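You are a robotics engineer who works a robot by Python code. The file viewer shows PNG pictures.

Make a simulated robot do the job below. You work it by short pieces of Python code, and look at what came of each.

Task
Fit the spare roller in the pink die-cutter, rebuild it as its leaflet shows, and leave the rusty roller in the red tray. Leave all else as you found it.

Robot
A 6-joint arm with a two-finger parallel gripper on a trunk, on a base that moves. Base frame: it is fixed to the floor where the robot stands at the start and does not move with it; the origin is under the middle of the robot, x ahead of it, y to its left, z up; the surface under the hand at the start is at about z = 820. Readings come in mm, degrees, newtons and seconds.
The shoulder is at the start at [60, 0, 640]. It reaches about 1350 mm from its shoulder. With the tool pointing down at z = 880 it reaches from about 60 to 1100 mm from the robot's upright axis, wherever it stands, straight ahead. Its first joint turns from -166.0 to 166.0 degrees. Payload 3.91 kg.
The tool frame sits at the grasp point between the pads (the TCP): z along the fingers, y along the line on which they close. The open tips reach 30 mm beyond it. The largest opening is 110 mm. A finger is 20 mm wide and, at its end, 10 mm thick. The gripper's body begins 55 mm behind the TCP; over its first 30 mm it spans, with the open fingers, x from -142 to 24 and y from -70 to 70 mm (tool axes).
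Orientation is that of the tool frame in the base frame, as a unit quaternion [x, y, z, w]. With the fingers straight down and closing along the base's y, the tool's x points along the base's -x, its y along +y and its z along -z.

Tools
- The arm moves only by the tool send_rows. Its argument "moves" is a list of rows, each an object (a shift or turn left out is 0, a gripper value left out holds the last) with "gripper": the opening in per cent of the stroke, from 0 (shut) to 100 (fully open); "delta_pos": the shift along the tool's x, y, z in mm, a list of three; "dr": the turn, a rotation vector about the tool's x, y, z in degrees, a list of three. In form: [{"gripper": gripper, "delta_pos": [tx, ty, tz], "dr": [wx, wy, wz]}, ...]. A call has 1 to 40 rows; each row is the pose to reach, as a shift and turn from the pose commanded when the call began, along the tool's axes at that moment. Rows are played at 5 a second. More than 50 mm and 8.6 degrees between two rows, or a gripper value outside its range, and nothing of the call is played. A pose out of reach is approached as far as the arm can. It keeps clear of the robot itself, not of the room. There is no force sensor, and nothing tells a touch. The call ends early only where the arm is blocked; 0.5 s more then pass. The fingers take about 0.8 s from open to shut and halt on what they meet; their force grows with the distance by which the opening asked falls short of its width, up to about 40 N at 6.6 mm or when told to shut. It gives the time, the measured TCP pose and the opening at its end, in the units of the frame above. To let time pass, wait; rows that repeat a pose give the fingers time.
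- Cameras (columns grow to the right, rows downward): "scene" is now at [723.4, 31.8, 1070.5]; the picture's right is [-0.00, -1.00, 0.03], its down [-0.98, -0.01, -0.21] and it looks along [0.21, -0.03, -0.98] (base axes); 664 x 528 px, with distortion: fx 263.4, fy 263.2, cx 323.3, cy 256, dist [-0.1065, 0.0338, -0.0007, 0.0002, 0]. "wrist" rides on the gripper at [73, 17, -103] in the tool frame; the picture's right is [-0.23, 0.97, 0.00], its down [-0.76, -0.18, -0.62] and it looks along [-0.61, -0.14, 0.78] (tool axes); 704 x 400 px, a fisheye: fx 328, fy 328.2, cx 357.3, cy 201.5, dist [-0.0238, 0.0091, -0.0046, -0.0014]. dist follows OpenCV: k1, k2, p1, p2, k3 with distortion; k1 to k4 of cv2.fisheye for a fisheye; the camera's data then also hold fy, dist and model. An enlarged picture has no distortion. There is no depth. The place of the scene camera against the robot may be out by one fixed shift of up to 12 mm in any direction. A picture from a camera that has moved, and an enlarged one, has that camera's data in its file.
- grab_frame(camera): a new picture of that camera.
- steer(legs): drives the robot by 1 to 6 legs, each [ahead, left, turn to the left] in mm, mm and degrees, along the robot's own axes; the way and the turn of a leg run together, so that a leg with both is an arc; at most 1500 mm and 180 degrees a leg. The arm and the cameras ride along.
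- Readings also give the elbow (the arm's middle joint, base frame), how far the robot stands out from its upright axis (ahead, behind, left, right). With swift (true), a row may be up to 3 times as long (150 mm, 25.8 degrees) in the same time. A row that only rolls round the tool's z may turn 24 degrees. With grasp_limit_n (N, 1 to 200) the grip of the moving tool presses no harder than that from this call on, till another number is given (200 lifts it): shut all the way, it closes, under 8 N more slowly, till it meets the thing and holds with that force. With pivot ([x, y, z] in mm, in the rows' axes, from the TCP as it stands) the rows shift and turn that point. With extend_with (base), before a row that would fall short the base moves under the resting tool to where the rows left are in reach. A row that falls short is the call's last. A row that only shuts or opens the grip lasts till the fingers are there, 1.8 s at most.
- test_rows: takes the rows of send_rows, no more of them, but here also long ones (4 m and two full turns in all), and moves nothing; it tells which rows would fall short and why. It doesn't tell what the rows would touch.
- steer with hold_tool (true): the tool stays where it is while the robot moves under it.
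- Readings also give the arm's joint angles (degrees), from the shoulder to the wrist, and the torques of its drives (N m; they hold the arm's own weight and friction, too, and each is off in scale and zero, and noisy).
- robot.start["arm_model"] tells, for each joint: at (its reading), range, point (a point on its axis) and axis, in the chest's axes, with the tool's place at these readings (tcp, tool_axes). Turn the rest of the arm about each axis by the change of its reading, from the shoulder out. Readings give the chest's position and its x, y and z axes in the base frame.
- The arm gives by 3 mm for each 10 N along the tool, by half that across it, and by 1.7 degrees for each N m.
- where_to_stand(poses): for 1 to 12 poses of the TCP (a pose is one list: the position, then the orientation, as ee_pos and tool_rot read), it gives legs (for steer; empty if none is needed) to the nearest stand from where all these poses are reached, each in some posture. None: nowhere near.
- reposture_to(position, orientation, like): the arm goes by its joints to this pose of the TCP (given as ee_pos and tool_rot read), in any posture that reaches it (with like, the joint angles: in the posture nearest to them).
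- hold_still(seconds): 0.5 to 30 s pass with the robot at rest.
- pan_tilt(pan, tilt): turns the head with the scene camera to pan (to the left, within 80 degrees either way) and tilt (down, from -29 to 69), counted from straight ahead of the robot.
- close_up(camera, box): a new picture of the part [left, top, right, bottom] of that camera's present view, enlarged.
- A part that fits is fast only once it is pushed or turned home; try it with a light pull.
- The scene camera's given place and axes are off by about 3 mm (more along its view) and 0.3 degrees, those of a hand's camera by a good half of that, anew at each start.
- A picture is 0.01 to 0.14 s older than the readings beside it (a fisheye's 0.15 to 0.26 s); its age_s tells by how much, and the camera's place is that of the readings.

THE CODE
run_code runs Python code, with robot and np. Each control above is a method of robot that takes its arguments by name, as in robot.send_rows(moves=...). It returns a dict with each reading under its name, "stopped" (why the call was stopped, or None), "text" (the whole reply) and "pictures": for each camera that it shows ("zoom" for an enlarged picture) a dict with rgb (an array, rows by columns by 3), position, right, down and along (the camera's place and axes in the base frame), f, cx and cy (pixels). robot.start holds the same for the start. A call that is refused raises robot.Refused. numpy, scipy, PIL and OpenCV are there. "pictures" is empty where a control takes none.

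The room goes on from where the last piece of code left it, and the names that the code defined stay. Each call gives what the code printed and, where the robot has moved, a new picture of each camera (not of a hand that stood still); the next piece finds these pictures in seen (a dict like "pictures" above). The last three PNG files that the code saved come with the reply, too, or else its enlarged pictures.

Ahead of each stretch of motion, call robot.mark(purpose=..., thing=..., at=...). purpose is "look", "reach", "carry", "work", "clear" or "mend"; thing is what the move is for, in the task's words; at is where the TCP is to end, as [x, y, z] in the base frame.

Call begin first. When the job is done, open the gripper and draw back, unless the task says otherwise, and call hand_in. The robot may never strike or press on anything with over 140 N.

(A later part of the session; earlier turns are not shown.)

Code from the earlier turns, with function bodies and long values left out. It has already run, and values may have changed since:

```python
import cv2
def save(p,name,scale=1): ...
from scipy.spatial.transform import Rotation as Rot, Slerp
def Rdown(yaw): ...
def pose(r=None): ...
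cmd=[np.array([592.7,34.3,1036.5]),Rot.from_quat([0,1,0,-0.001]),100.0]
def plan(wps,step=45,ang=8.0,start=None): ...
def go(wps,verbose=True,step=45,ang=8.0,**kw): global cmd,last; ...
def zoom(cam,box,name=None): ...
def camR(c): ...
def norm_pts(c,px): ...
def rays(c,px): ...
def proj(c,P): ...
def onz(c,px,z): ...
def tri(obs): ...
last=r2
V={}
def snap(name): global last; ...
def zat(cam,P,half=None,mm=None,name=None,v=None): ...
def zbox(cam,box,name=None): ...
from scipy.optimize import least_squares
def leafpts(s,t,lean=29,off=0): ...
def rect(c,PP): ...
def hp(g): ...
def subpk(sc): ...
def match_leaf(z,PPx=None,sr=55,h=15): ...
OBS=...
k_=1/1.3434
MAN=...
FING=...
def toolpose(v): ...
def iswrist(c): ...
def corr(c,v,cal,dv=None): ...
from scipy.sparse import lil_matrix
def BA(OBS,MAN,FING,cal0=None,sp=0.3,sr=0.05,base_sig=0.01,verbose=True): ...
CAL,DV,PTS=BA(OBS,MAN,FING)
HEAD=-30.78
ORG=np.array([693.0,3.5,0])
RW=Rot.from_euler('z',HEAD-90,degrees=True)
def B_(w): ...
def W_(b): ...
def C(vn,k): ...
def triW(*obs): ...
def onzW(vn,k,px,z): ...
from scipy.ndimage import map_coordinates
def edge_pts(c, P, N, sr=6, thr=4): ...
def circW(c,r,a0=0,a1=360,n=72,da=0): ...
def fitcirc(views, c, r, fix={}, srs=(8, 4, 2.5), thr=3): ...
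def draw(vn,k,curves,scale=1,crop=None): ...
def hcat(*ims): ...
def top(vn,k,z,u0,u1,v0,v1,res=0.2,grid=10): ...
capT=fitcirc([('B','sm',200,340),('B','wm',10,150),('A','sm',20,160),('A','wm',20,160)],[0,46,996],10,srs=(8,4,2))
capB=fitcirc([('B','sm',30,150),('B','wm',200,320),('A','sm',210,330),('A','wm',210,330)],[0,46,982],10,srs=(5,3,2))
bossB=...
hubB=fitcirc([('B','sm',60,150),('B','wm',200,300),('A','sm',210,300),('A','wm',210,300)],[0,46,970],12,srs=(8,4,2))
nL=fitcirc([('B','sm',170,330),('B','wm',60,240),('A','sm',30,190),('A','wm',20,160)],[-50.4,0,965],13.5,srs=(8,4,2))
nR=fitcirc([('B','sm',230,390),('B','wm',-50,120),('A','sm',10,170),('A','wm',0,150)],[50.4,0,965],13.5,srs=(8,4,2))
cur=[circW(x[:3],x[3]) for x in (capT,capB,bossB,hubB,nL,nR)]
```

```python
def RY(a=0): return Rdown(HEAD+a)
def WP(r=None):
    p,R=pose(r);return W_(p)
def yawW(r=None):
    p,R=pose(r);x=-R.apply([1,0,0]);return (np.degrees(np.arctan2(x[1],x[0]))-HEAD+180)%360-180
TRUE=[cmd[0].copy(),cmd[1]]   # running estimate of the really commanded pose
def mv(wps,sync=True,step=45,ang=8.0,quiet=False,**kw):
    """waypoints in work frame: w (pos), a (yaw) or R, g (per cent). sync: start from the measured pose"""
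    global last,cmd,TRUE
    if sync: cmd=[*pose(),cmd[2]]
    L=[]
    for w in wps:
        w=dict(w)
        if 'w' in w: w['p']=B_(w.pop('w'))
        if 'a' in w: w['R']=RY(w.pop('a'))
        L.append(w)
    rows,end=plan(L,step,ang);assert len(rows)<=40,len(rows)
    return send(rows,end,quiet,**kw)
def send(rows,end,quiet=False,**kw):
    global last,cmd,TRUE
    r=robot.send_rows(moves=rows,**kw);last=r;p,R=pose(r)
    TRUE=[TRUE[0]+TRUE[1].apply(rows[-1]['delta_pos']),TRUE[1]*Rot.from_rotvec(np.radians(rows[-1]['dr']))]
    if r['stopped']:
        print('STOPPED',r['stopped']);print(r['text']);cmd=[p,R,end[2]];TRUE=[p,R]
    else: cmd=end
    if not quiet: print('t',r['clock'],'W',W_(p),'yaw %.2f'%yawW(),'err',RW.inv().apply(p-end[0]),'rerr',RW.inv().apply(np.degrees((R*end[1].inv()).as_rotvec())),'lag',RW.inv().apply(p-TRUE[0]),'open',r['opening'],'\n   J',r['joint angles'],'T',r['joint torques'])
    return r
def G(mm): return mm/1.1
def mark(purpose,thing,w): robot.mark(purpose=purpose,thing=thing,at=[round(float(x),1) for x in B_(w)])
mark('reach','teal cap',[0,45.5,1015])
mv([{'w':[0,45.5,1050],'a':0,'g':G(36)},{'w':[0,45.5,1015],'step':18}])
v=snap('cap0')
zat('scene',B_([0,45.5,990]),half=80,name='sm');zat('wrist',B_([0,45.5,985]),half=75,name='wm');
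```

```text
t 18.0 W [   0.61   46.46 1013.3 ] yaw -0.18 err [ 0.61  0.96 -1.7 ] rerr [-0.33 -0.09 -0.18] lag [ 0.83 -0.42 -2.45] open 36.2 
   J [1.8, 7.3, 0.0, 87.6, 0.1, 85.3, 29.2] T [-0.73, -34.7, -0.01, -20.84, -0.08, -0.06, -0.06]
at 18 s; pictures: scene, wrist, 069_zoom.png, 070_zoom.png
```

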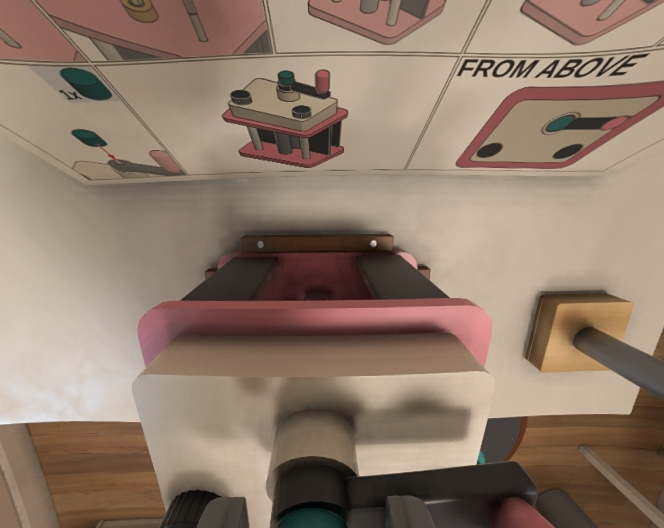

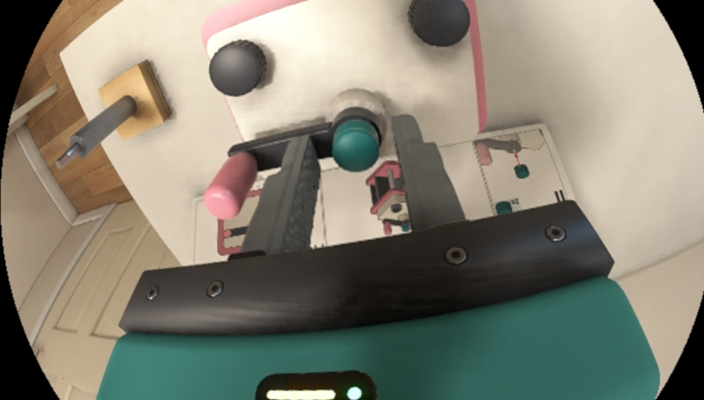

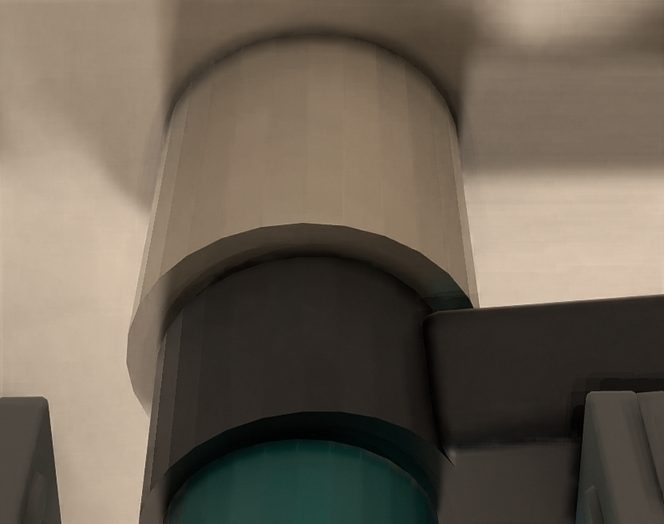

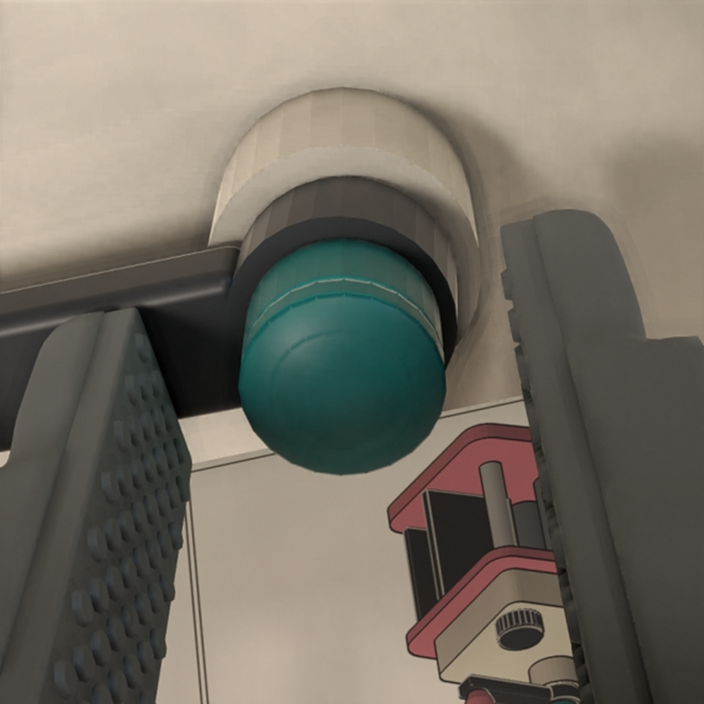

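```python
zbox('scene',[30,50,230,200]);zbox('scene',[210,40,410,190]);zbox('scene',[440,40,640,190]);zbox('wrist',[450,110,580,240]);zbox('wrist',[320,130,430,240])
zbox('wrist',[30,50,180,200],'wsp')
zbox('scene',[220,380,560,528],'scr')
def addleaf(vn):
    global OBS
    OBS=[o for o in OBS if o[0]!=vn]
    for k,z in V[vn]['z'].items():
        if k[1].isdigit():
            mt=match_leaf(z);print(vn,k,len(mt),end='; ')
            OBS+=[(vn,k,i,px) for i,px in mt]
addleaf('cap0')
vs=lambda a,b,c,d:[('cap0','sm',a,b),('cap0','wm',c,d)]
bossB=fitcirc(vs(30,150,200,330),[0,45.5,953],15,srs=(20,8,3),thr=1)
bossT=fitcirc(vs(20,170,200,330),[0,45.5,969],15,srs=(12,6,3),thr=0.7)
hubB=fitcirc(vs(50,160,200,300),[0,45.5,969],12,srs=(12,6,3),thr=1)
hubT=fitcirc(vs(50,160,200,300),[0,45.5,981],12,srs=(12,6,3),thr=1)
capB=fitcirc(vs(30,160,200,320),[0,45.5,981],10,srs=(12,6,3),thr=1)
cur=[circW(x[:3],x[3]) for x in (bossB,bossT,hubB,hubT,capB)]
save(hcat(draw('cap0','sm',cur,1.35),draw('cap0','wm',cur)),'a.png')
save(hcat(V['cap0']['z']['scr']['rgb'],V['cap0']['z']['wsp']['rgb']),'b.png')
```

```text
cap0 s2 22; cap0 s3 39; cap0 s4 35; cap0 w5 19; cap0 w6 18; circle [  0.16  42.36 952.15  14.56] med res px 0.76 n 123
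circle [ -0.13  46.7  970.72  15.54] med res px 0.77 n 83
circle [ -0.71  43.22 967.46  10.82] med res px 0.65 n 69
circle [  0.34  45.72 980.59  11.69] med res px 0.68 n 67
circle [  0.17  44.33 979.84  10.11] med res px 0.34 n 74
at 18 s; pictures: a.png, b.png
```

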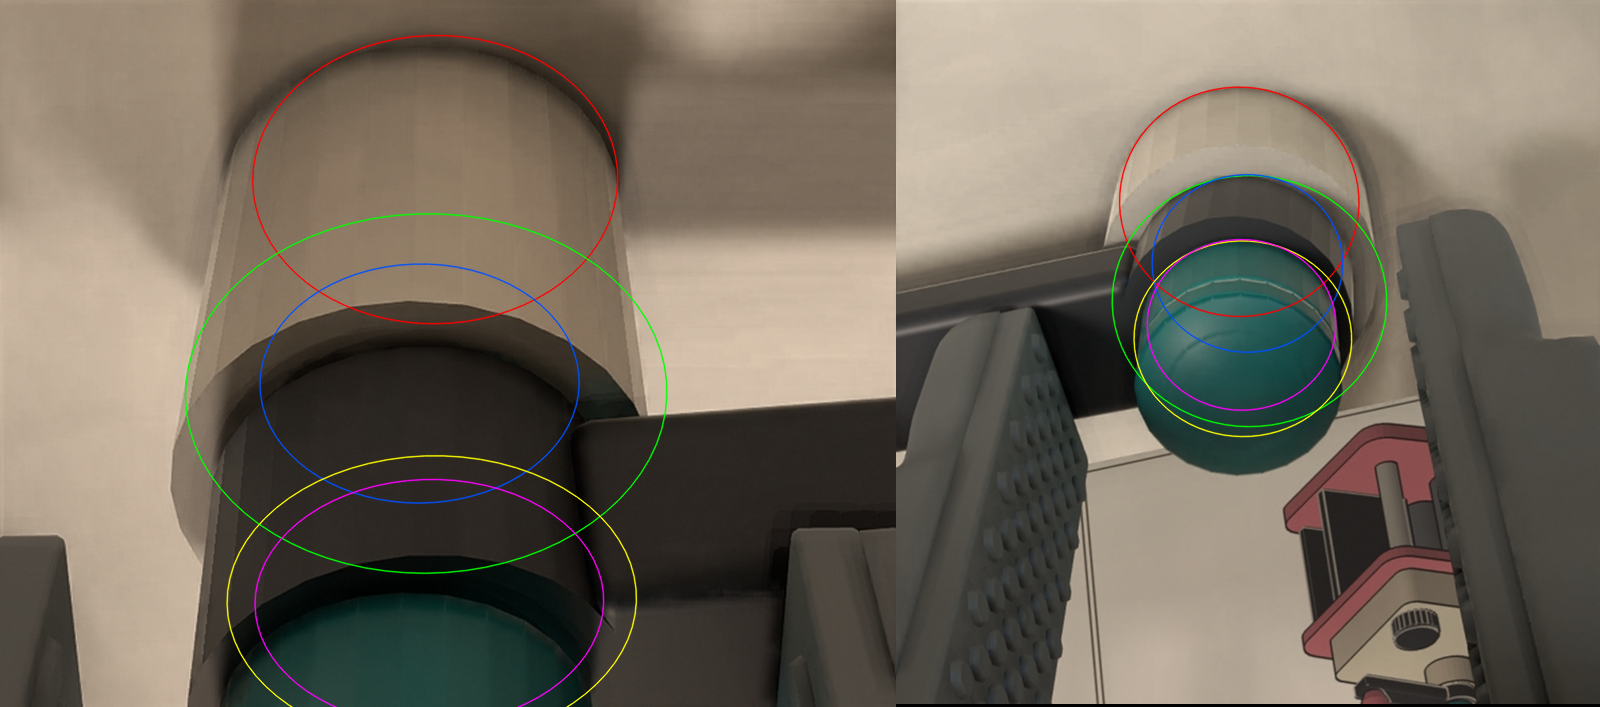

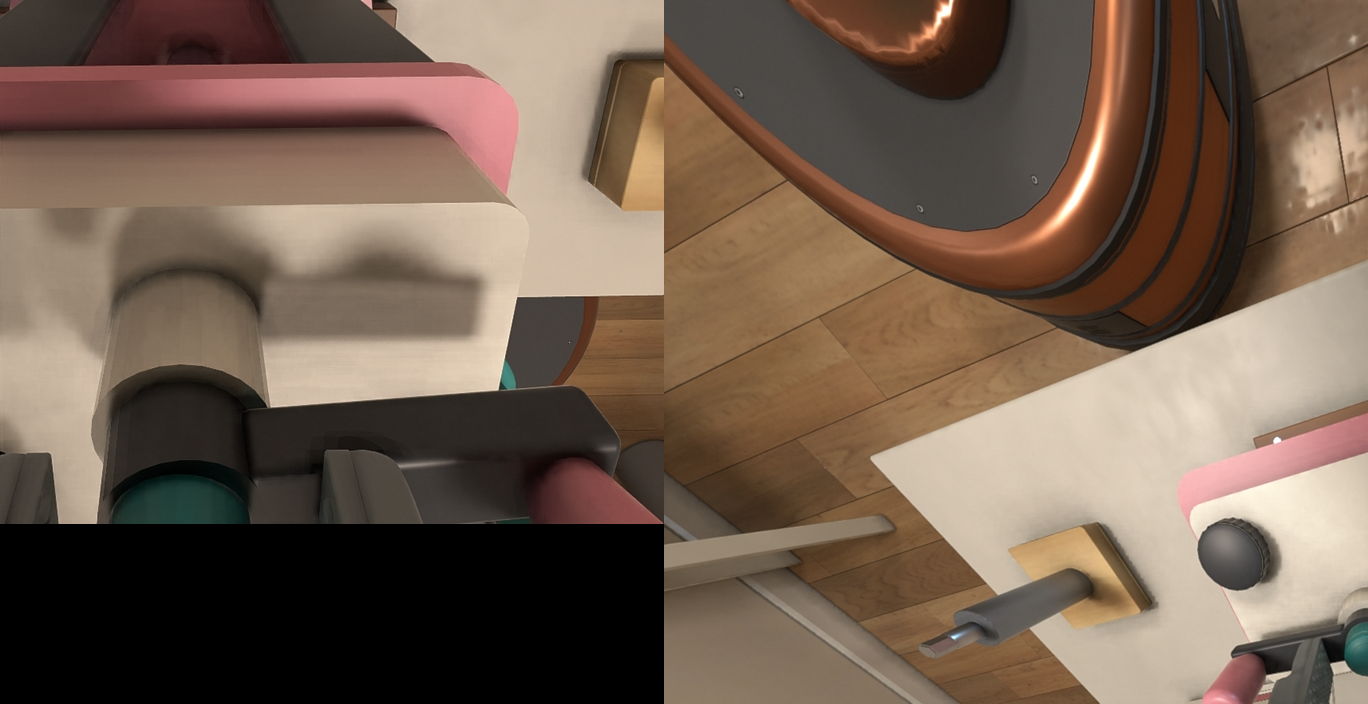

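```python
MAN+=[('cap0','wsp','tc',(871-664,458)),('cap0','wsp','scR',(1277-664,440)),('cap0','scene','bL',(260.5,244.3)),('cap0','scene','bR',(373.7,243.7)),('B','sm','bL',(195.5,52.5)),('B','sm','bR',(377.5,53))]
V['cap0']['z']['scene']=V['cap0']['scene']
MAN=[m for m in MAN if m[2] not in('nL','nR')]
CAL,DV,PTS=BA(OBS,MAN,FING,CAL,sp=0.3,sr=0.1)
for i,P in PTS.items():
    if isinstance(i,str): print(i,W_(P))
L_=np.array([P for i,P in PTS.items() if not isinstance(i,str)]);print(W_(L_.mean(0)),RW.inv().apply(np.linalg.svd(L_-L_.mean(0))[2][2]))
def resid():
    gs={}
    for vn,k,i,px in OBS+MAN:
        if i in PTS: gs.setdefault((vn,k),[]).append(proj(C(vn,k),PTS[i])[0]-px)
    for k,g in gs.items(): print(k,len(g),np.mean(g,0),np.std(g,0))
resid()
```

```text
rms 3.7177725885485553 n 1159
cal [-4.58 -1.68  6.98  0.51 -0.07  0.36 -0.79  0.55 -0.76 -0.01 -0.11  0.26 -0.    0.    0.  ]
sd  [0.23 0.37 0.55 0.14 0.11 0.16 0.34 0.31 0.57 0.14 0.11 0.16 0.01 0.01 0.01]
fing [-0.15  1.31  0.02]
A [-0.03 -0.18 -0.04  0.1  -0.01  0.14]
B [-0.04  0.22  0.37 -0.04  0.03 -0.09]
cap0 [ 0.07 -0.03 -0.32 -0.15  0.01 -0.11]
finger res px [ 2.37  2.72  0.26 -2.19  0.71 -0.45  3.32 -0.36  1.2   1.2 ]
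bL [-44.1   94.67 828.7 ]
bR [ 44.14  94.39 831.52]
scL [-44.1  -38.4  825.93]
scR [ 44.82 -38.96 828.14]
sp [240.32   6.75 959.01]
tc [334.65 -99.96 824.46]
[  9.15 178.87 881.78] [ 0.   -0.86  0.5 ]
('A', 's0') 33 [-0.24  0.16] [0.56 0.18]
('A', 's1') 19 [0.81 0.18] [0.47 0.24]
('A', 'w4') 44 [0.61 0.06] [0.43 0.29]
('A', 'w5') 64 [-0.2   0.06] [0.27 0.33]
('B', 's0') 29 [-0.19 -0.17] [0.3  0.18]
('B', 's1') 46 [-0.1  -0.09] [0.18 0.15]
('B', 's2') 40 [-0.03 -0.1 ] [0.18 0.17]
('B', 'w6') 8 [-0.4  -0.41] [0.18 0.4 ]
('B', 'w7') 42 [-0.26 -0.16] [0.36 0.35]
('B', 'w8') 24 [-0.06 -0.69] [0.31 0.48]
('cap0', 's2') 22 [0.1  0.23] [0.5  0.23]
('cap0', 's3') 39 [0.09 0.04] [0.33 0.3 ]
('cap0', 's4') 35 [0.01 0.02] [0.22 0.24]
('cap0', 'w5') 19 [-0.09  8.64] [0.61 0.61]
('cap0', 'w6') 18 [ 4.06 10.76] [0.58 0.85]
('A', 's2') 1 [-0.82  4.86] [0. 0.]
('A', 'w6') 1 [1.72 0.82] [0. 0.]
('B', 's3') 2 [-1.27 -0.21] [0.99 1.23]
('B', 'w9') 2 [-4.37  2.16] [1.15 1.52]
('A', 'sm') 2 [0.37 0.46] [0.13 0.38]
('A', 'wm') 2 [0.57 0.12] [0.19 0.08]
('B', 'wm') 1 [-1.38 -0.5 ] [0. 0.]
('cap0', 'wsp') 2 [2.88 6.33] [0.53 0.88]
('cap0', 'scene') 2 [-0.07  0.08] [0.17 0.02]
('B', 'sm') 2 [ 0.05 -0.05] [0.1  0.01]
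at 18 s; pictures: none, as the robot has not moved
```

```python
def camtool(v,cam):
    p,R=toolpose(v);c=v[cam];return R.inv().apply(c['position']-p),np.degrees(Rot.from_matrix(R.inv().as_matrix()@camR(c)).as_rotvec())
for vn in ('A','B','cap0'): print(vn,camtool(V[vn],'scene'),camtool(V[vn],'wrist'),V[vn]['wrist']['age_s'])
last=robot.hold_still(seconds=0.5);print(last['ee_pos'],last['tool_rot'],V['cap0']['p'],V['cap0']['q'],last['clock'])
v=snap('cap1');print(camtool(v,'scene'),camtool(v,'wrist'))
zbox('scene',[243,401,403,528],'sm');zbox('wrist',[282,59,432,209],'wm')
zbox('scene',[30,50,230,200]);zbox('scene',[210,40,410,190]);zbox('scene',[440,40,640,190]);zbox('wrist',[450,110,580,240]);zbox('wrist',[320,130,430,240])
for k in ('s3','w5','w6'):
    a,b=[cv2.cvtColor(V[n]['z'][k]['rgb'],cv2.COLOR_RGB2GRAY).astype(np.float32) for n in('cap0','cap1')]
    print(k,cv2.phaseCorrelate(a,b))
save(np.zeros((8,8,3),np.uint8),'a.png')
```

```text
A (array([-84.92,   1.08, -24.88]), array([-10.84,  11.03, -89.47])) (array([  73.02,   18.43, -102.76]), array([-27.37, -34.78,  98.71])) 0.238
B (array([-85.18,  -0.01, -25.67]), array([-10.84,  11.13, -89.52])) (array([  72.4 ,   17.71, -103.56]), array([-27.32, -34.7 ,  98.59])) 0.243
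cap0 (array([-84.71,   0.03, -25.39]), array([-10.95,  11.12, -89.48])) (array([  73.23,   17.48, -103.51]), array([-27.28, -34.64,  98.69])) 0.221
[732.8, -20.3, 1014.4] [0.267, 0.964, 0.0, -0.003] [ 732.6  -20.8 1013.3] [ 0.27  0.96  0.   -0.  ] 18.5
(array([-84.15,  -0.78, -25.29]), array([-10.95,  11.11, -89.49])) (array([  74.63,   17.11, -103.3 ]), array([-27.3 , -34.53,  98.76]))
s3 ((0.06997438676171441, -2.9323483128205794), 0.8113236929601766)
w5 ((-0.22984595340449232, -0.5460674590813142), 0.2699924456043008)
w6 ((-0.6282976996213847, 1.3013713216058136), 0.22175555817874862)
at 19 s; pictures: scene, wrist, a.png
```

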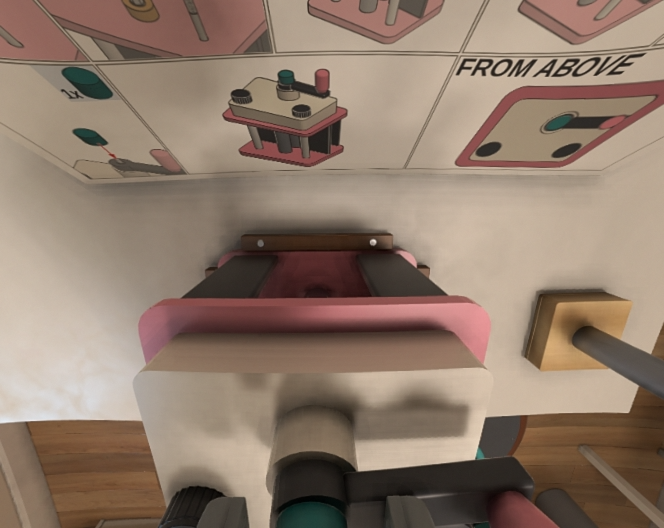

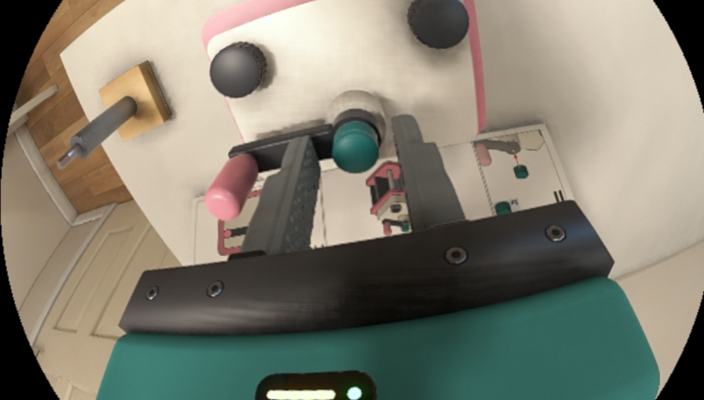

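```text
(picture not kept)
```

```python
NOM={}
def update_nom(names):
    for cam in('scene','wrist'):
        a=[camtool(V[n],cam) for n in names]
        NOM[cam]=(np.mean([x[0] for x in a],0),Rot.from_rotvec(np.radians([x[1] for x in a])).mean())
update_nom(['A','B','cap0','cap1'])
def fused(v):
    p,R=toolpose(v)
    Rs=[R]+[Rot.from_matrix(camR(v[c]))*NOM[c][1].inv() for c in(('scene','wrist') if v.get('std',True) else ('wrist',))]
    Rm=Rot.concatenate(Rs).mean()
    ps=[p]+[v[c]['position']-Rm.apply(NOM[c][0]) for c in(('scene','wrist') if v.get('std',True) else ('wrist',))]
    return np.mean(ps,0),Rm
def vpose(v,dv=None):
    if 'fp' not in v: v['fp']=fused(v)
    p,R=v['fp']
    if dv is not None: p=p+dv[:3];R=Rot.from_rotvec(np.radians(dv[3:]))*R
    return p,R
def corr(c,v,cal,dv=None):
    p,R=vpose(v,dv);w=iswrist(c);x=cal[6:12] if w else cal[0:6];t0,R0=NOM['wrist' if w else 'scene']
    if not w and not v.get('std',True):
        p0,Rr=vpose(v);t0=Rr.inv().apply(c['position']-p0);R0=Rr.inv()*Rot.from_matrix(camR(c))
    M=(R*Rot.from_rotvec(np.radians(x[3:6]))*R0).as_matrix();o=dict(c)
    o.update(position=p+R.apply(t0+x[:3]),right=M[:,0],down=M[:,1],along=M[:,2]);return o
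# unsettled wrist pictures get their own pose
for n in('B','cap0'): V[n+'w']=dict(V[n]);V[n+'w']['loose']=True
ren=lambda L:[((o[0]+'w' if o[0] in('B','cap0') and o[1][0]=='w' else o[0]),)+o[1:] for o in L]
OBS=ren(OBS);MAN=ren(MAN);addleaf('cap1');print()
V['cap1']['z']['scene']=V['cap1']['scene']
from scipy.optimize._numdiff import approx_derivative,group_columns
def BA(OBS,MAN,FING,cal0=None,sp=0.3,sr=0.07,verbose=True):
    views=sorted({o[0] for o in OBS+MAN});ids=sorted({o[2] for o in OBS+MAN},key=str)
    allo=[o+(0.4,) for o in OBS]+[o+(1.2 if o[1] not in('scene','wrist') else 0.5,) for o in MAN]
    ids=[i for i in ids if sum(o[2]==i for o in allo)>1];idx={i:n for n,i in enumerate(ids)}
    allo=[o for o in allo if o[2] in idx]
    cal0=np.zeros(12) if cal0 is None else cal0[:12]
    P0=np.array([tri([(corr(V[o[0]]['z'][o[1]],V[o[0]],cal0),o[3]) for o in allo if o[2]==i])[0] for i in ids])
    groups={}
    for o in allo: groups.setdefault((o[0],o[1]),[]).append(o)
    Gs=[(vn,k,np.array([idx[o[2]] for o in g]),np.array([o[3] for o in g]),np.array([o[4] for o in g])) for (vn,k),g in groups.items()]
    Li=np.array([n for n,i in enumerate(ids) if isinstance(i,tuple) and i[0]=='L'])
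    c0=P0[Li].mean(0);n0=np.linalg.svd(P0[Li]-c0)[2]
    nv=len(views);ng=12+6*nv+6
    sig=np.array([[sp]*3+[sr]*3 for vn in views])*np.array([[5 if V[vn].get('loose') else 1] for vn in views])
    def f(x):
        cal=x[:12];dv=x[12:12+6*nv].reshape(-1,6);pl=x[ng-6:ng-3];fg=x[ng-3:ng];P=x[ng:].reshape(-1,3);r=[]
        for vn,k,ii,px,sg in Gs:
            c=corr(V[vn]['z'][k],V[vn],cal,dv[views.index(vn)]);r.append(((proj(c,P[ii])-px)/sg[:,None]).ravel())
        Q=(P[Li]-c0)@n0.T;r.append((Q[:,2]-pl[0]-pl[1]*Q[:,0]/100-pl[2]*Q[:,1]/100)/0.05)
        for vn,k,(sx,sy),px in FING:
            v=V[vn];p,R=vpose(v);c=corr(v['z'][k],v,cal)
            r.append((proj(c,p+R.apply([sx*(10+fg[0]),sy*(v['open']/2+fg[1]),30+fg[2]]))[0]-px)/3)
        r+=[(fg-[0,1.2,0])/np.array([0.7,0.7,0.5]),cal/np.array([8,8,8,.4,.4,.4,2,2,2,.25,.25,.25]),(dv/sig).ravel()]
        return np.concatenate(r)
    x0=np.r_[cal0,np.zeros(ng-12),P0.ravel()];n=len(f(x0))
    Sp=lil_matrix((n,len(x0)),dtype=int);Sp[:,:ng]=1;row=0
    for vn,k,ii,px,sg in Gs:
        for i in ii: Sp[row:row+2,ng+3*i:ng+3*i+3]=1;row+=2
    for i in Li: Sp[row,ng+3*i:ng+3*i+3]=1;row+=1
    Sp=Sp.tocsr();gr=group_columns(Sp);x=x0
    for it in range(6):
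        r=f(x);J=approx_derivative(f,x,method='2-point',abs_step=1e-4,sparsity=(Sp,gr))
        w=1/np.sqrt(1+(r/2.5)**2) if it>1 else np.ones(len(r))
        Jw=J.multiply(w[:,None]).tocsr();Hs=(Jw.T@Jw).toarray();x=x-np.linalg.solve(Hs,Jw.T@(r*w))
    r=f(x);cov=np.linalg.inv(Hs)
    if verbose:
        print('rms',np.sqrt(np.mean(r**2)),'n',n);print('cal',x[:12]);print('sd ',np.sqrt(np.diag(cov))[:12]);print('fing',x[ng-3:ng])
        for vn,d in zip(views,x[12:12+6*nv].reshape(-1,6)): print(vn,d)
        m_=len(FING)*2;t_=3+12+6*nv;print('finger res px',r[-t_-m_:-t_]*3)
    return x[:12],{vn:d for vn,d in zip(views,x[12:12+6*nv].reshape(-1,6))},{i:x[ng+3*n:ng+3*n+3] for n,i in enumerate(ids)}
CAL,DV,PTS=BA(OBS,MAN,FING,CAL)
for i,P in PTS.items():
    if isinstance(i,str): print(i,W_(P))
resid()
```

```text
cap1 s2 22; cap1 s3 39; cap1 s4 36; cap1 w5 19; cap1 w6 18; 
rms 0.6928230739157827 n 1442
cal [-3.13 -1.66  7.48  0.31 -0.12 -0.12 -2.96  0.65  0.22 -0.12  0.02 -0.01]
sd  [0.22 0.35 0.54 0.13 0.09 0.16 0.3  0.28 0.56 0.13 0.09 0.15]
fing [-0.35  0.85 -0.05]
A [ 0.08 -0.01 -0.   -0.    0.06 -0.02]
B [-0.29  0.17  0.18 -0.02 -0.02 -0.  ]
Bw [-0.67  0.04  1.83  0.15  0.32  0.06]
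cap0 [ 0.2   0.1  -0.16  0.02 -0.02  0.01]
cap0w [ 0.04 -0.63  0.18  0.06 -0.04 -0.02]
cap1 [ 0.01 -0.25 -0.08  0.   -0.02  0.02]
finger res px [-2.75 -1.82 -4.43  1.03 -4.82  0.11 -5.66  1.68 -4.8   1.02]
bL [-44.88  93.24 830.15]
bR [ 42.93  93.81 831.95]
scL [-44.46 -40.44 830.01]
scR [ 43.91 -39.84 829.84]
sp [239.7    8.04 957.66]
tc [340.19 -99.94 818.06]
('A', 's0') 33 [-0.14 -0.05] [0.24 0.21]
('A', 's1') 19 [0.19 0.18] [0.25 0.3 ]
('A', 'w4') 44 [0.2  0.17] [0.23 0.24]
('A', 'w5') 64 [-0.14 -0.12] [0.25 0.29]
('B', 's0') 29 [ 0.02 -0.04] [0.15 0.15]
('B', 's1') 46 [-0.02  0.05] [0.15 0.12]
('B', 's2') 40 [ 0.02 -0.02] [0.1  0.09]
('Bw', 'w6') 8 [ 0.1  -0.29] [0.24 0.43]
('Bw', 'w7') 42 [0.05 0.11] [0.39 0.3 ]
('Bw', 'w8') 24 [-0.08 -0.14] [0.29 0.28]
('cap0', 's2') 22 [-0.06  0.09] [0.47 0.21]
('cap0', 's3') 39 [ 0.02 -0.07] [0.3  0.28]
('cap0', 's4') 35 [-0.01  0.03] [0.28 0.17]
('cap0w', 'w5') 19 [-0.01  0.06] [0.38 0.27]
('cap0w', 'w6') 18 [-0.01 -0.02] [0.28 0.26]
('cap1', 's2') 22 [0.03 0.09] [0.35 0.2 ]
('cap1', 's3') 39 [ 0.04 -0.08] [0.33 0.36]
('cap1', 's4') 36 [ 0.06 -0.01] [0.32 0.18]
('cap1', 'w5') 19 [0.24 0.28] [0.39 0.28]
('cap1', 'w6') 18 [-0.09 -0.18] [0.31 0.2 ]
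('A', 's2') 1 [-2.77  0.53] [0. 0.]
('A', 'w6') 1 [-0.64  1.72] [0. 0.]
('B', 's3') 2 [-0.8  -0.34] [0.38 0.1 ]
('Bw', 'w9') 2 [-0.98  0.63] [0.79 0.41]
('A', 'sm') 2 [-0.64 -0.09] [0.02 0.02]
('A', 'wm') 2 [-0.49  0.09] [0.01 0.13]
('Bw', 'wm') 1 [-0.02 -0.88] [0. 0.]
('cap0w', 'wsp') 2 [-0.82  1.66] [0.96 0.32]
('cap0', 'scene') 2 [-0.03  0.02] [0.06 0.01]
('B', 'sm') 2 [ 0.11 -0.09] [0.21 0.03]
at 19 s; pictures: none, as the robot has not moved
```

```python
vs=lambda a,b,c,d:[('cap1','sm',a,b),('cap1','wm',c,d)]
def fromtwo(vn,ps,pw,r):
    # ps: top of arc in scene (far side, +v), pw: top of arc in wrist (near side)
    def f(x):
        a=proj(C(vn,'sm'),circW(x,r,n=721));b=proj(C(vn,'wm'),circW(x,r,n=721))
        return np.r_[a[a[:,1].argmin()]-ps,b[b[:,1].argmin()]-pw]*[.1,1,.1,1]
    return least_squares(f,[0,45,970],diff_step=1e-3).x
print(W_(vpose(V['cap1'],DV['cap1'])[0]))
save(hcat(cv2.resize(V['cap1']['z']['sm']['rgb'],None,fx=1.35,fy=1.35),V['cap1']['z']['wm']['rgb']),'b.png')
cur=[circW([0,45,z],r) for z,r in ((954,15),(969,15),(969,12),(981,12),(981,10),(995,10))]
save(hcat(draw('cap1','sm',cur,1.35),draw('cap1','wm',cur)),'a.png')
```

```text
[   0.74   45.84 1014.32]
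at 19 s; pictures: b.png, a.png
```

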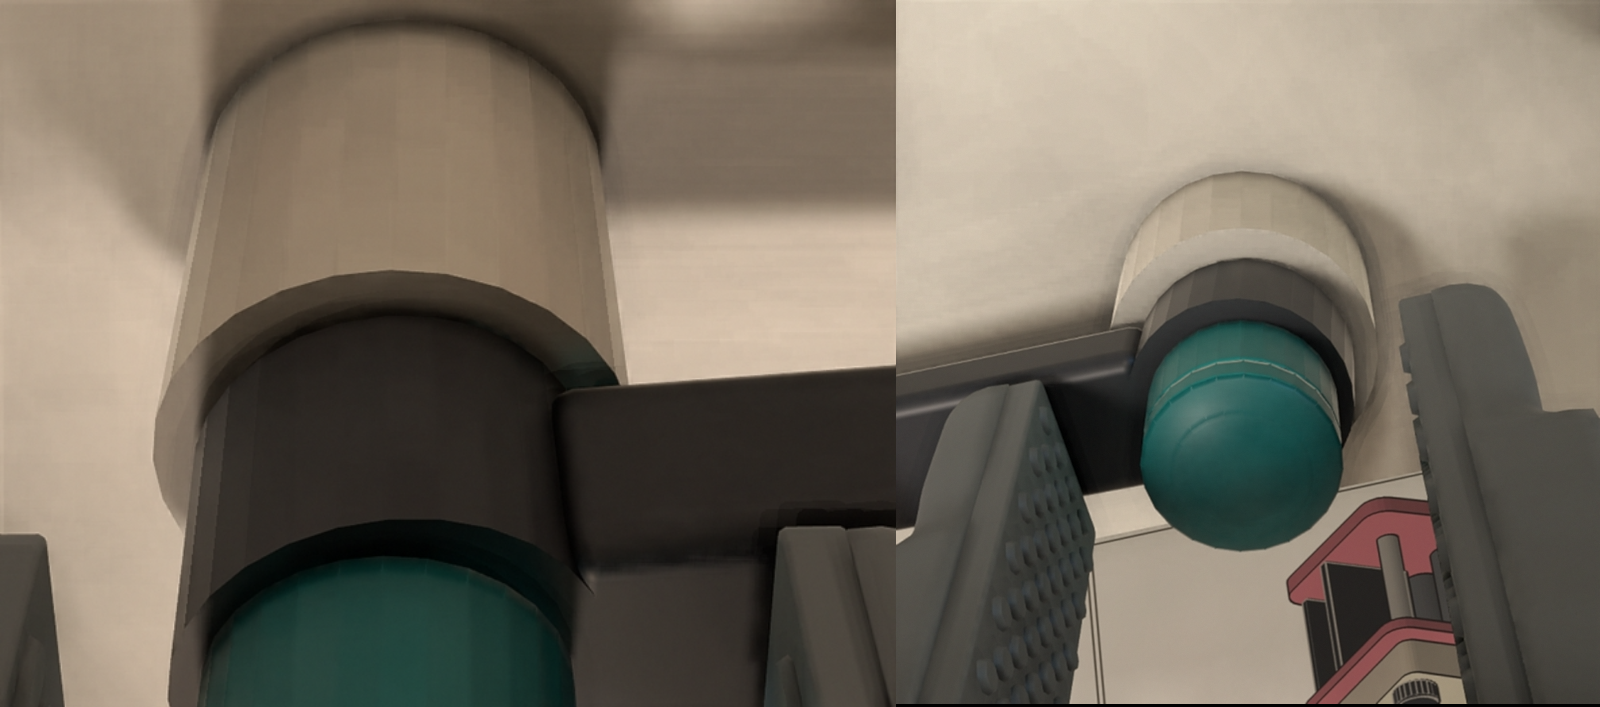

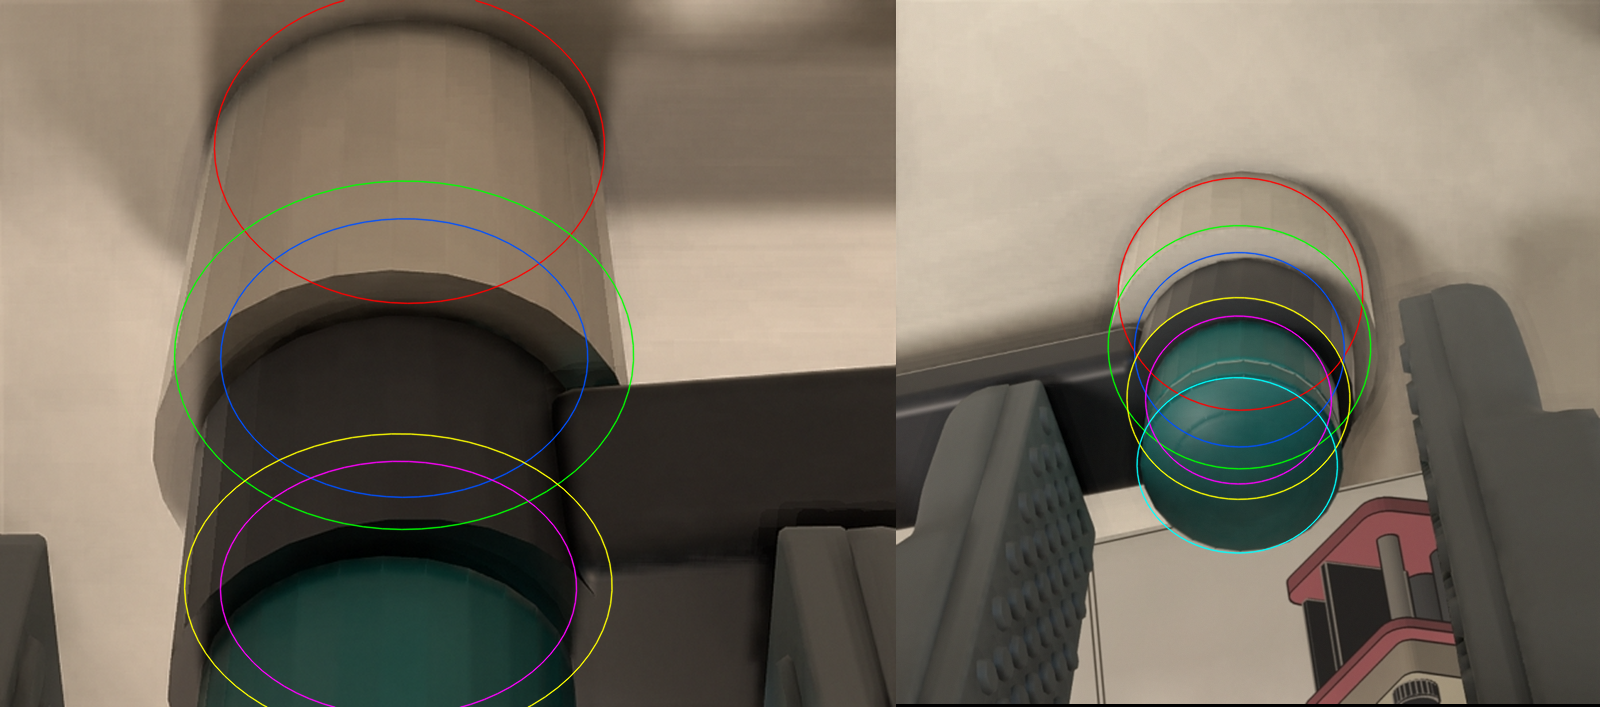

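```python
res_=[]
for nm,ps,pw,r,a in (('bossB',(412,22),(346,172),15,(30,150,200,330)),('bossT',(393,270),(346,228),15,(20,170,200,330)),('hubB',(398,314),(347,258),12,(50,160,200,300)),('hubT',(390,520),(345,299),12,(50,160,200,300)),('capB',(392,557),(346,321),10,(30,160,200,320))):
    x=fromtwo('cap1',np.array(ps)/1.35,np.array(pw),r);print(nm,x)
    res_.append(fitcirc(vs(*a),x,r,srs=(5,3),thr=0.7))
cur=[circW(x[:3],x[3]) for x in res_]
save(hcat(draw('cap1','sm',cur,1.35),draw('cap1','wm',cur)),'a.png')
```

```text
bossB [ -0.15  43.82 955.66]
circle [ -0.58  43.55 955.1   14.54] med res px 0.39 n 93
bossT [ -0.63  43.7  973.56]
circle [ -0.51  43.68 973.57  15.04] med res px 0.49 n 133
hubB [ -0.46  43.77 973.91]
circle [ -1.04  43.4  973.55  11.42] med res px 0.74 n 108
hubT [ -0.51  43.89 984.23]
circle [ -0.27  43.85 984.17  12.04] med res px 0.29 n 98
capB [ -0.44  44.02 984.68]
circle [ -0.46  44.22 984.73   9.97] med res px 0.22 n 114
at 19 s; pictures: a.png
```

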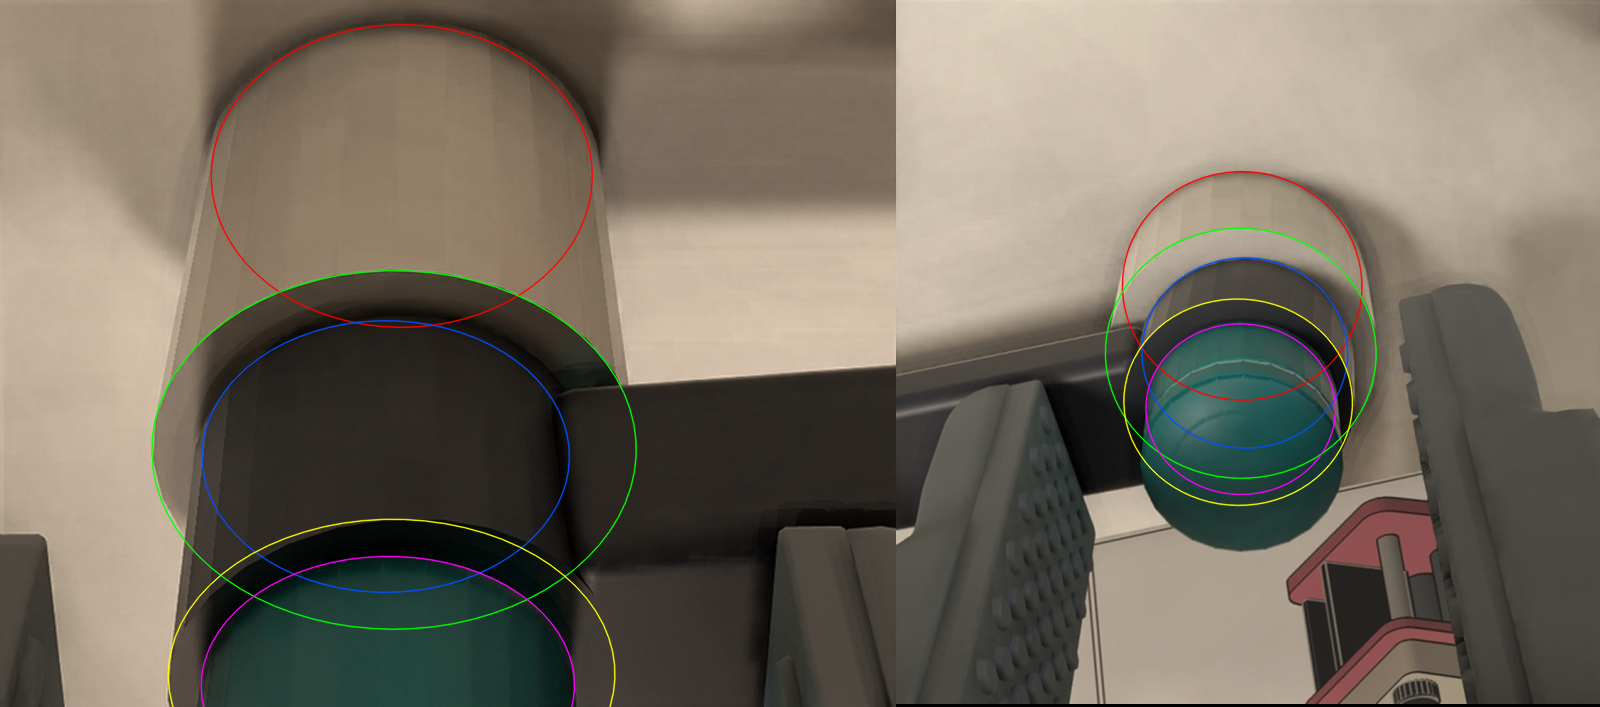

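```python
def onplane(vn,k,px,axis,val):
    c=C(vn,k);d=RW.inv().apply(rays(c,px));p=W_(c['position']);return p+d*((val-p[axis])/d[:,axis:axis+1])
print('arm side',onplane('cap1','sm',np.array([[640,384],[890,366],[640,568],[760,562]])/1.35,1,51.9))
def settle(name=None,t=0.5):
    global last
    last=robot.hold_still(seconds=t)
    if name:
        v=snap(name);p,R=vpose(v);x=-R.apply([1,0,0])
        print(name,'settled W',W_(p),'yaw %.2f'%((np.degrees(np.arctan2(x[1],x[0]))-HEAD+180)%360-180),'tooldir',RW.inv().apply(R.apply([0,0,100])),'lag',RW.inv().apply(p-TRUE[0]),'open',last['opening'])
        return v
def here():
    v=V['cur'];return vpose(v,DV.get([k for k in V if k!='cur' and V[k] is v][0]))
cmd=[*here(),cmd[2]]
mark('work','teal cap',[-0.5,43.8,1045])
mv([{'w':[-0.5,43.8,1016.3],'a':0},{'g':0}],sync=False)
settle('cap2')
mv([{'w':[-0.5,43.8,1026],'step':2.5}],sync=False)
settle('cap3')
zbox('scene',[243,401,403,528],'sm');zbox('wrist',[282,59,432,209],'wm');
```

```text
arm side [[ 14.26  51.9  975.19]
 [ 29.46  51.9  974.33]
 [ 12.9   51.9  984.03]
 [ 19.27  51.9  983.83]]
t 19.9 W [  -0.97   44.23 1016.6 ] yaw 0.29 err [-0.47  0.43  0.3 ] rerr [ 0.17 -0.19  0.29] lag [ 0.48 -0.59 -1.12] open 18.8 
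   J [1.5, 6.9, 0.0, 87.7, -0.2, 85.2, 29.0] T [0.16, -37.44, -0.31, -23.6, -0.01, -0.18, -0.14]
cap2 settled W [  -0.33   44.12 1016.24] yaw 0.31 tooldir [   0.21    0.19 -100.  ] lag [ 1.11 -0.71 -1.47] open 18.8
t 22.0 W [  -0.1    42.77 1028.8 ] yaw 0.29 err [ 0.4  -1.03  2.8 ] rerr [ 0.17 -0.19  0.29] lag [ 1.35 -2.03  1.38] open 18.8 
   J [1.5, 7.0, 0.0, 86.4, -0.2, 86.4, 29.0] T [-0.8, -33.28, 0.0, -20.65, -0.08, -0.18, -0.06]
cap3 settled W [  -1.18   43.76 1026.74] yaw 0.33 tooldir [   0.2     0.16 -100.  ] lag [ 0.28 -1.04 -0.67] open 18.8
at 23 s; pictures: scene, wrist, 098_zoom.png, 099_zoom.png
```

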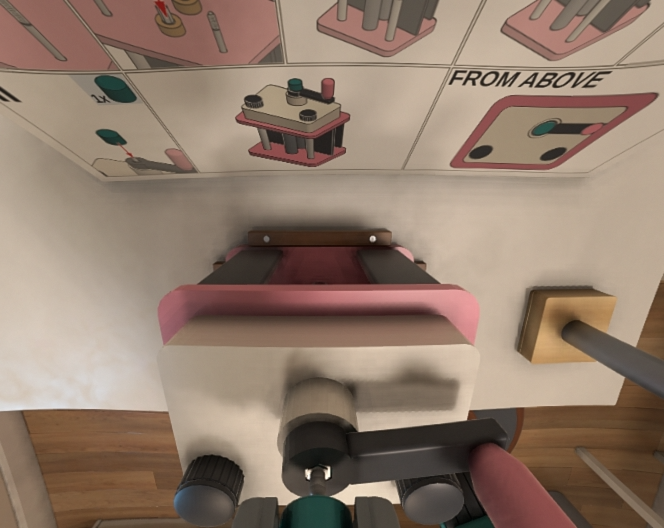

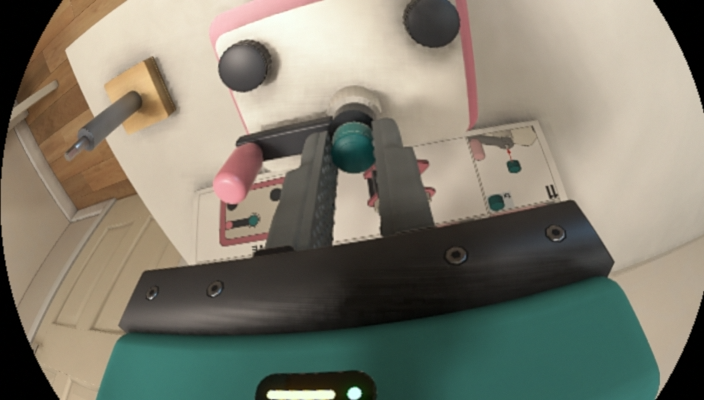

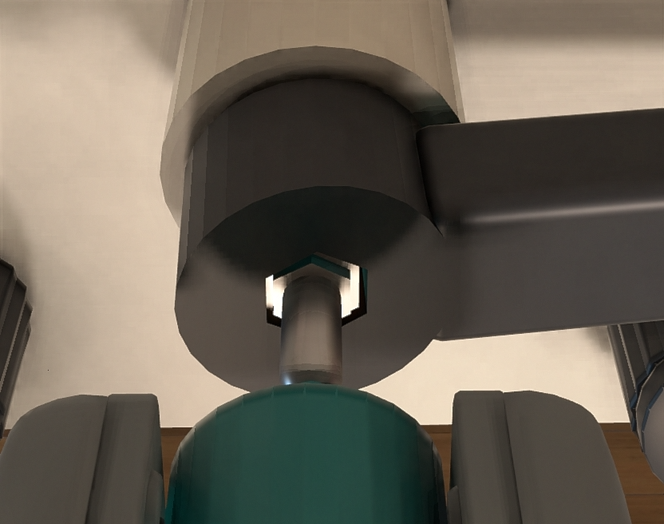

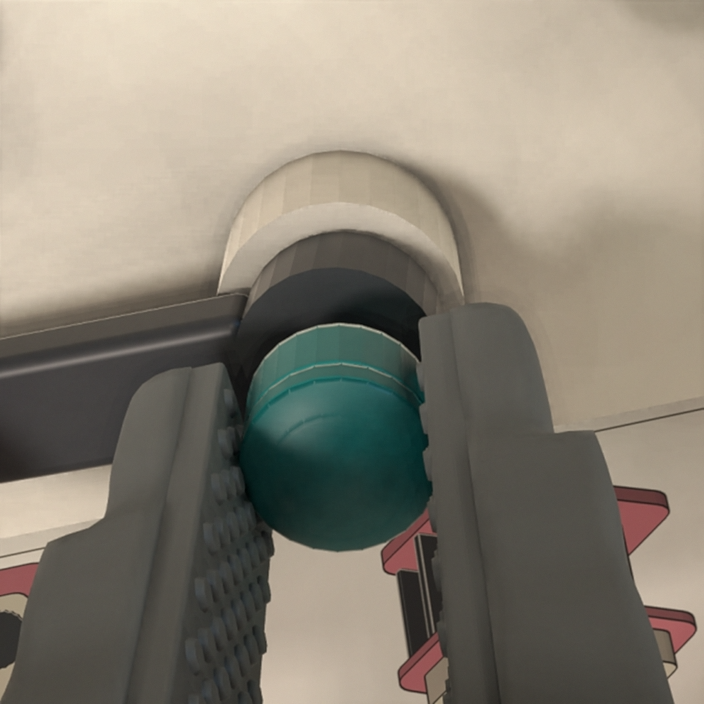

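```python
from scipy.interpolate import PchipInterpolator
def flow(wps,vmax=46,acc=16,vend=4,sync=None,wmax=8.0,quiet=False,dry=False,tail=[],**kw):
    """smooth path through work-frame waypoints; each: w, a or R, g (reached by then), v (speed cap on the way to it)"""
    global cmd
    if sync is not None: cmd=[sync[0],sync[1],cmd[2]]
    p0,R0,g0=cmd;P=[W_(p0)];Rs=[R0];Gs=[g0];Vs=[vmax]
    for w in wps:
        P.append(np.array(w.get('w',P[-1]),float));Rs.append(RY(w['a']) if 'a' in w else w.get('R',Rs[-1]));Gs.append(w.get('g',Gs[-1]));Vs.append(w.get('v',vmax))
    P=np.array(P);ang=[np.degrees((a.inv()*b).magnitude()) for a,b in zip(Rs,Rs[1:])]
    s=np.r_[0,np.cumsum(np.maximum(np.maximum(np.linalg.norm(np.diff(P,axis=0),axis=1),np.array(ang)*vmax/wmax),1e-3))]
    fp=PchipInterpolator(s,P);sl=Slerp(s,Rot.concatenate(Rs))
    sg=np.linspace(0,s[-1],600);d=np.maximum(np.linalg.norm(np.diff(fp(sg),axis=0),axis=1),np.degrees((sl(sg[:-1]).inv()*sl(np.minimum(sg[1:],s[-1]))).magnitude())*vmax/wmax)+1e-9
    vc=np.array(Vs,float)[np.clip(np.searchsorted(s,sg),1,len(s)-1)];vc[0]=min(vc[0],8);vc[-1]=min(vc[-1],vend)
    for i in range(1,600): vc[i]=min(vc[i],np.sqrt(vc[i-1]**2+2*acc*d[i-1]))
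    for i in range(598,-1,-1): vc[i]=min(vc[i],np.sqrt(vc[i+1]**2+2*acc*0.6*d[i]))
    t=np.r_[0,np.cumsum(d/((vc[1:]+vc[:-1])/2))];n=max(1,int(np.ceil(t[-1])))
    si=np.minimum(np.interp(np.linspace(0,t[-1],n+1)[1:],t,sg),s[-1])
    L=[{'p':B_(fp(x)),'R':sl(x),'g':float(np.interp(x,s,Gs)),'step':49.5,'ang':8.5} for x in si]
    for w in tail:
        w=dict(w)
        if 'w' in w: w['p']=B_(w.pop('w'))
        if 'a' in w: w['R']=RY(w.pop('a'))
        L.append(w)
    rows,end=plan(L)
    if dry: return rows
    while len(rows)>40:
        k=len(L)//2;r1,e1=plan(L[:k]);r=send(r1,e1,True,**kw)
        if r['stopped']: return r
        L=L[k:];rows,end=plan(L)
    return send(rows,end,quiet,**kw)
def toolW(P,vn=None):
    v=V[vn or 'cur'];p,R=vpose(v,DV.get(vn));return R.inv().apply(B_(P)-p)
x=fitcirc([('cap3','sm',40,140),('cap3','wm',210,320)],[-1,44.2,995.2],10,fix={3:10},srs=(14,6,3));print('cap in tool',toolW(x[:3],'cap3'))
HOME={'cap':(-405,110),'nutR':(-340,110),'nutL':(-275,110),'gearF':(-405,62),'gearB':(-340,62),'bushF':(-275,62),'bushB':(-275,158)}
u,w=HOME['cap']
mark('carry','teal cap',[u,w,852])
flow([{'w':[-1,44,1045]},{'w':[-150,50,1040]},{'w':[u,w,900]},{'w':[u,w,862]}],sync=here())
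settle('cap4')
zbox('scene',[243,401,403,528],'sm');zbox('wrist',[282,59,432,209],'wm');
```

```text
circle [ -1.72  43.06 995.19  10.  ] med res px 0.22 n 93
cap in tool [ 0.75  0.61 31.55]
t 26.1 W [-406.15  112.04  863.3 ] yaw 0.29 err [-1.15  2.04  1.3 ] rerr [ 0.08 -0.07 -0.04] lag [-0.78 -0.25 -0.11] open 18.8 
   J [-17.5, 41.3, 0.0, 51.3, -0.2, 87.1, 48.0] T [-0.74, -66.08, -0.25, -20.75, -0.13, -0.2, -0.06]
cap4 settled W [-405.58  111.07  862.68] yaw 0.29 tooldir [   0.26    0.23 -100.  ] lag [-0.22 -1.22 -0.73] open 18.8
at 27 s; pictures: scene, wrist, 105_zoom.png, 106_zoom.png
```

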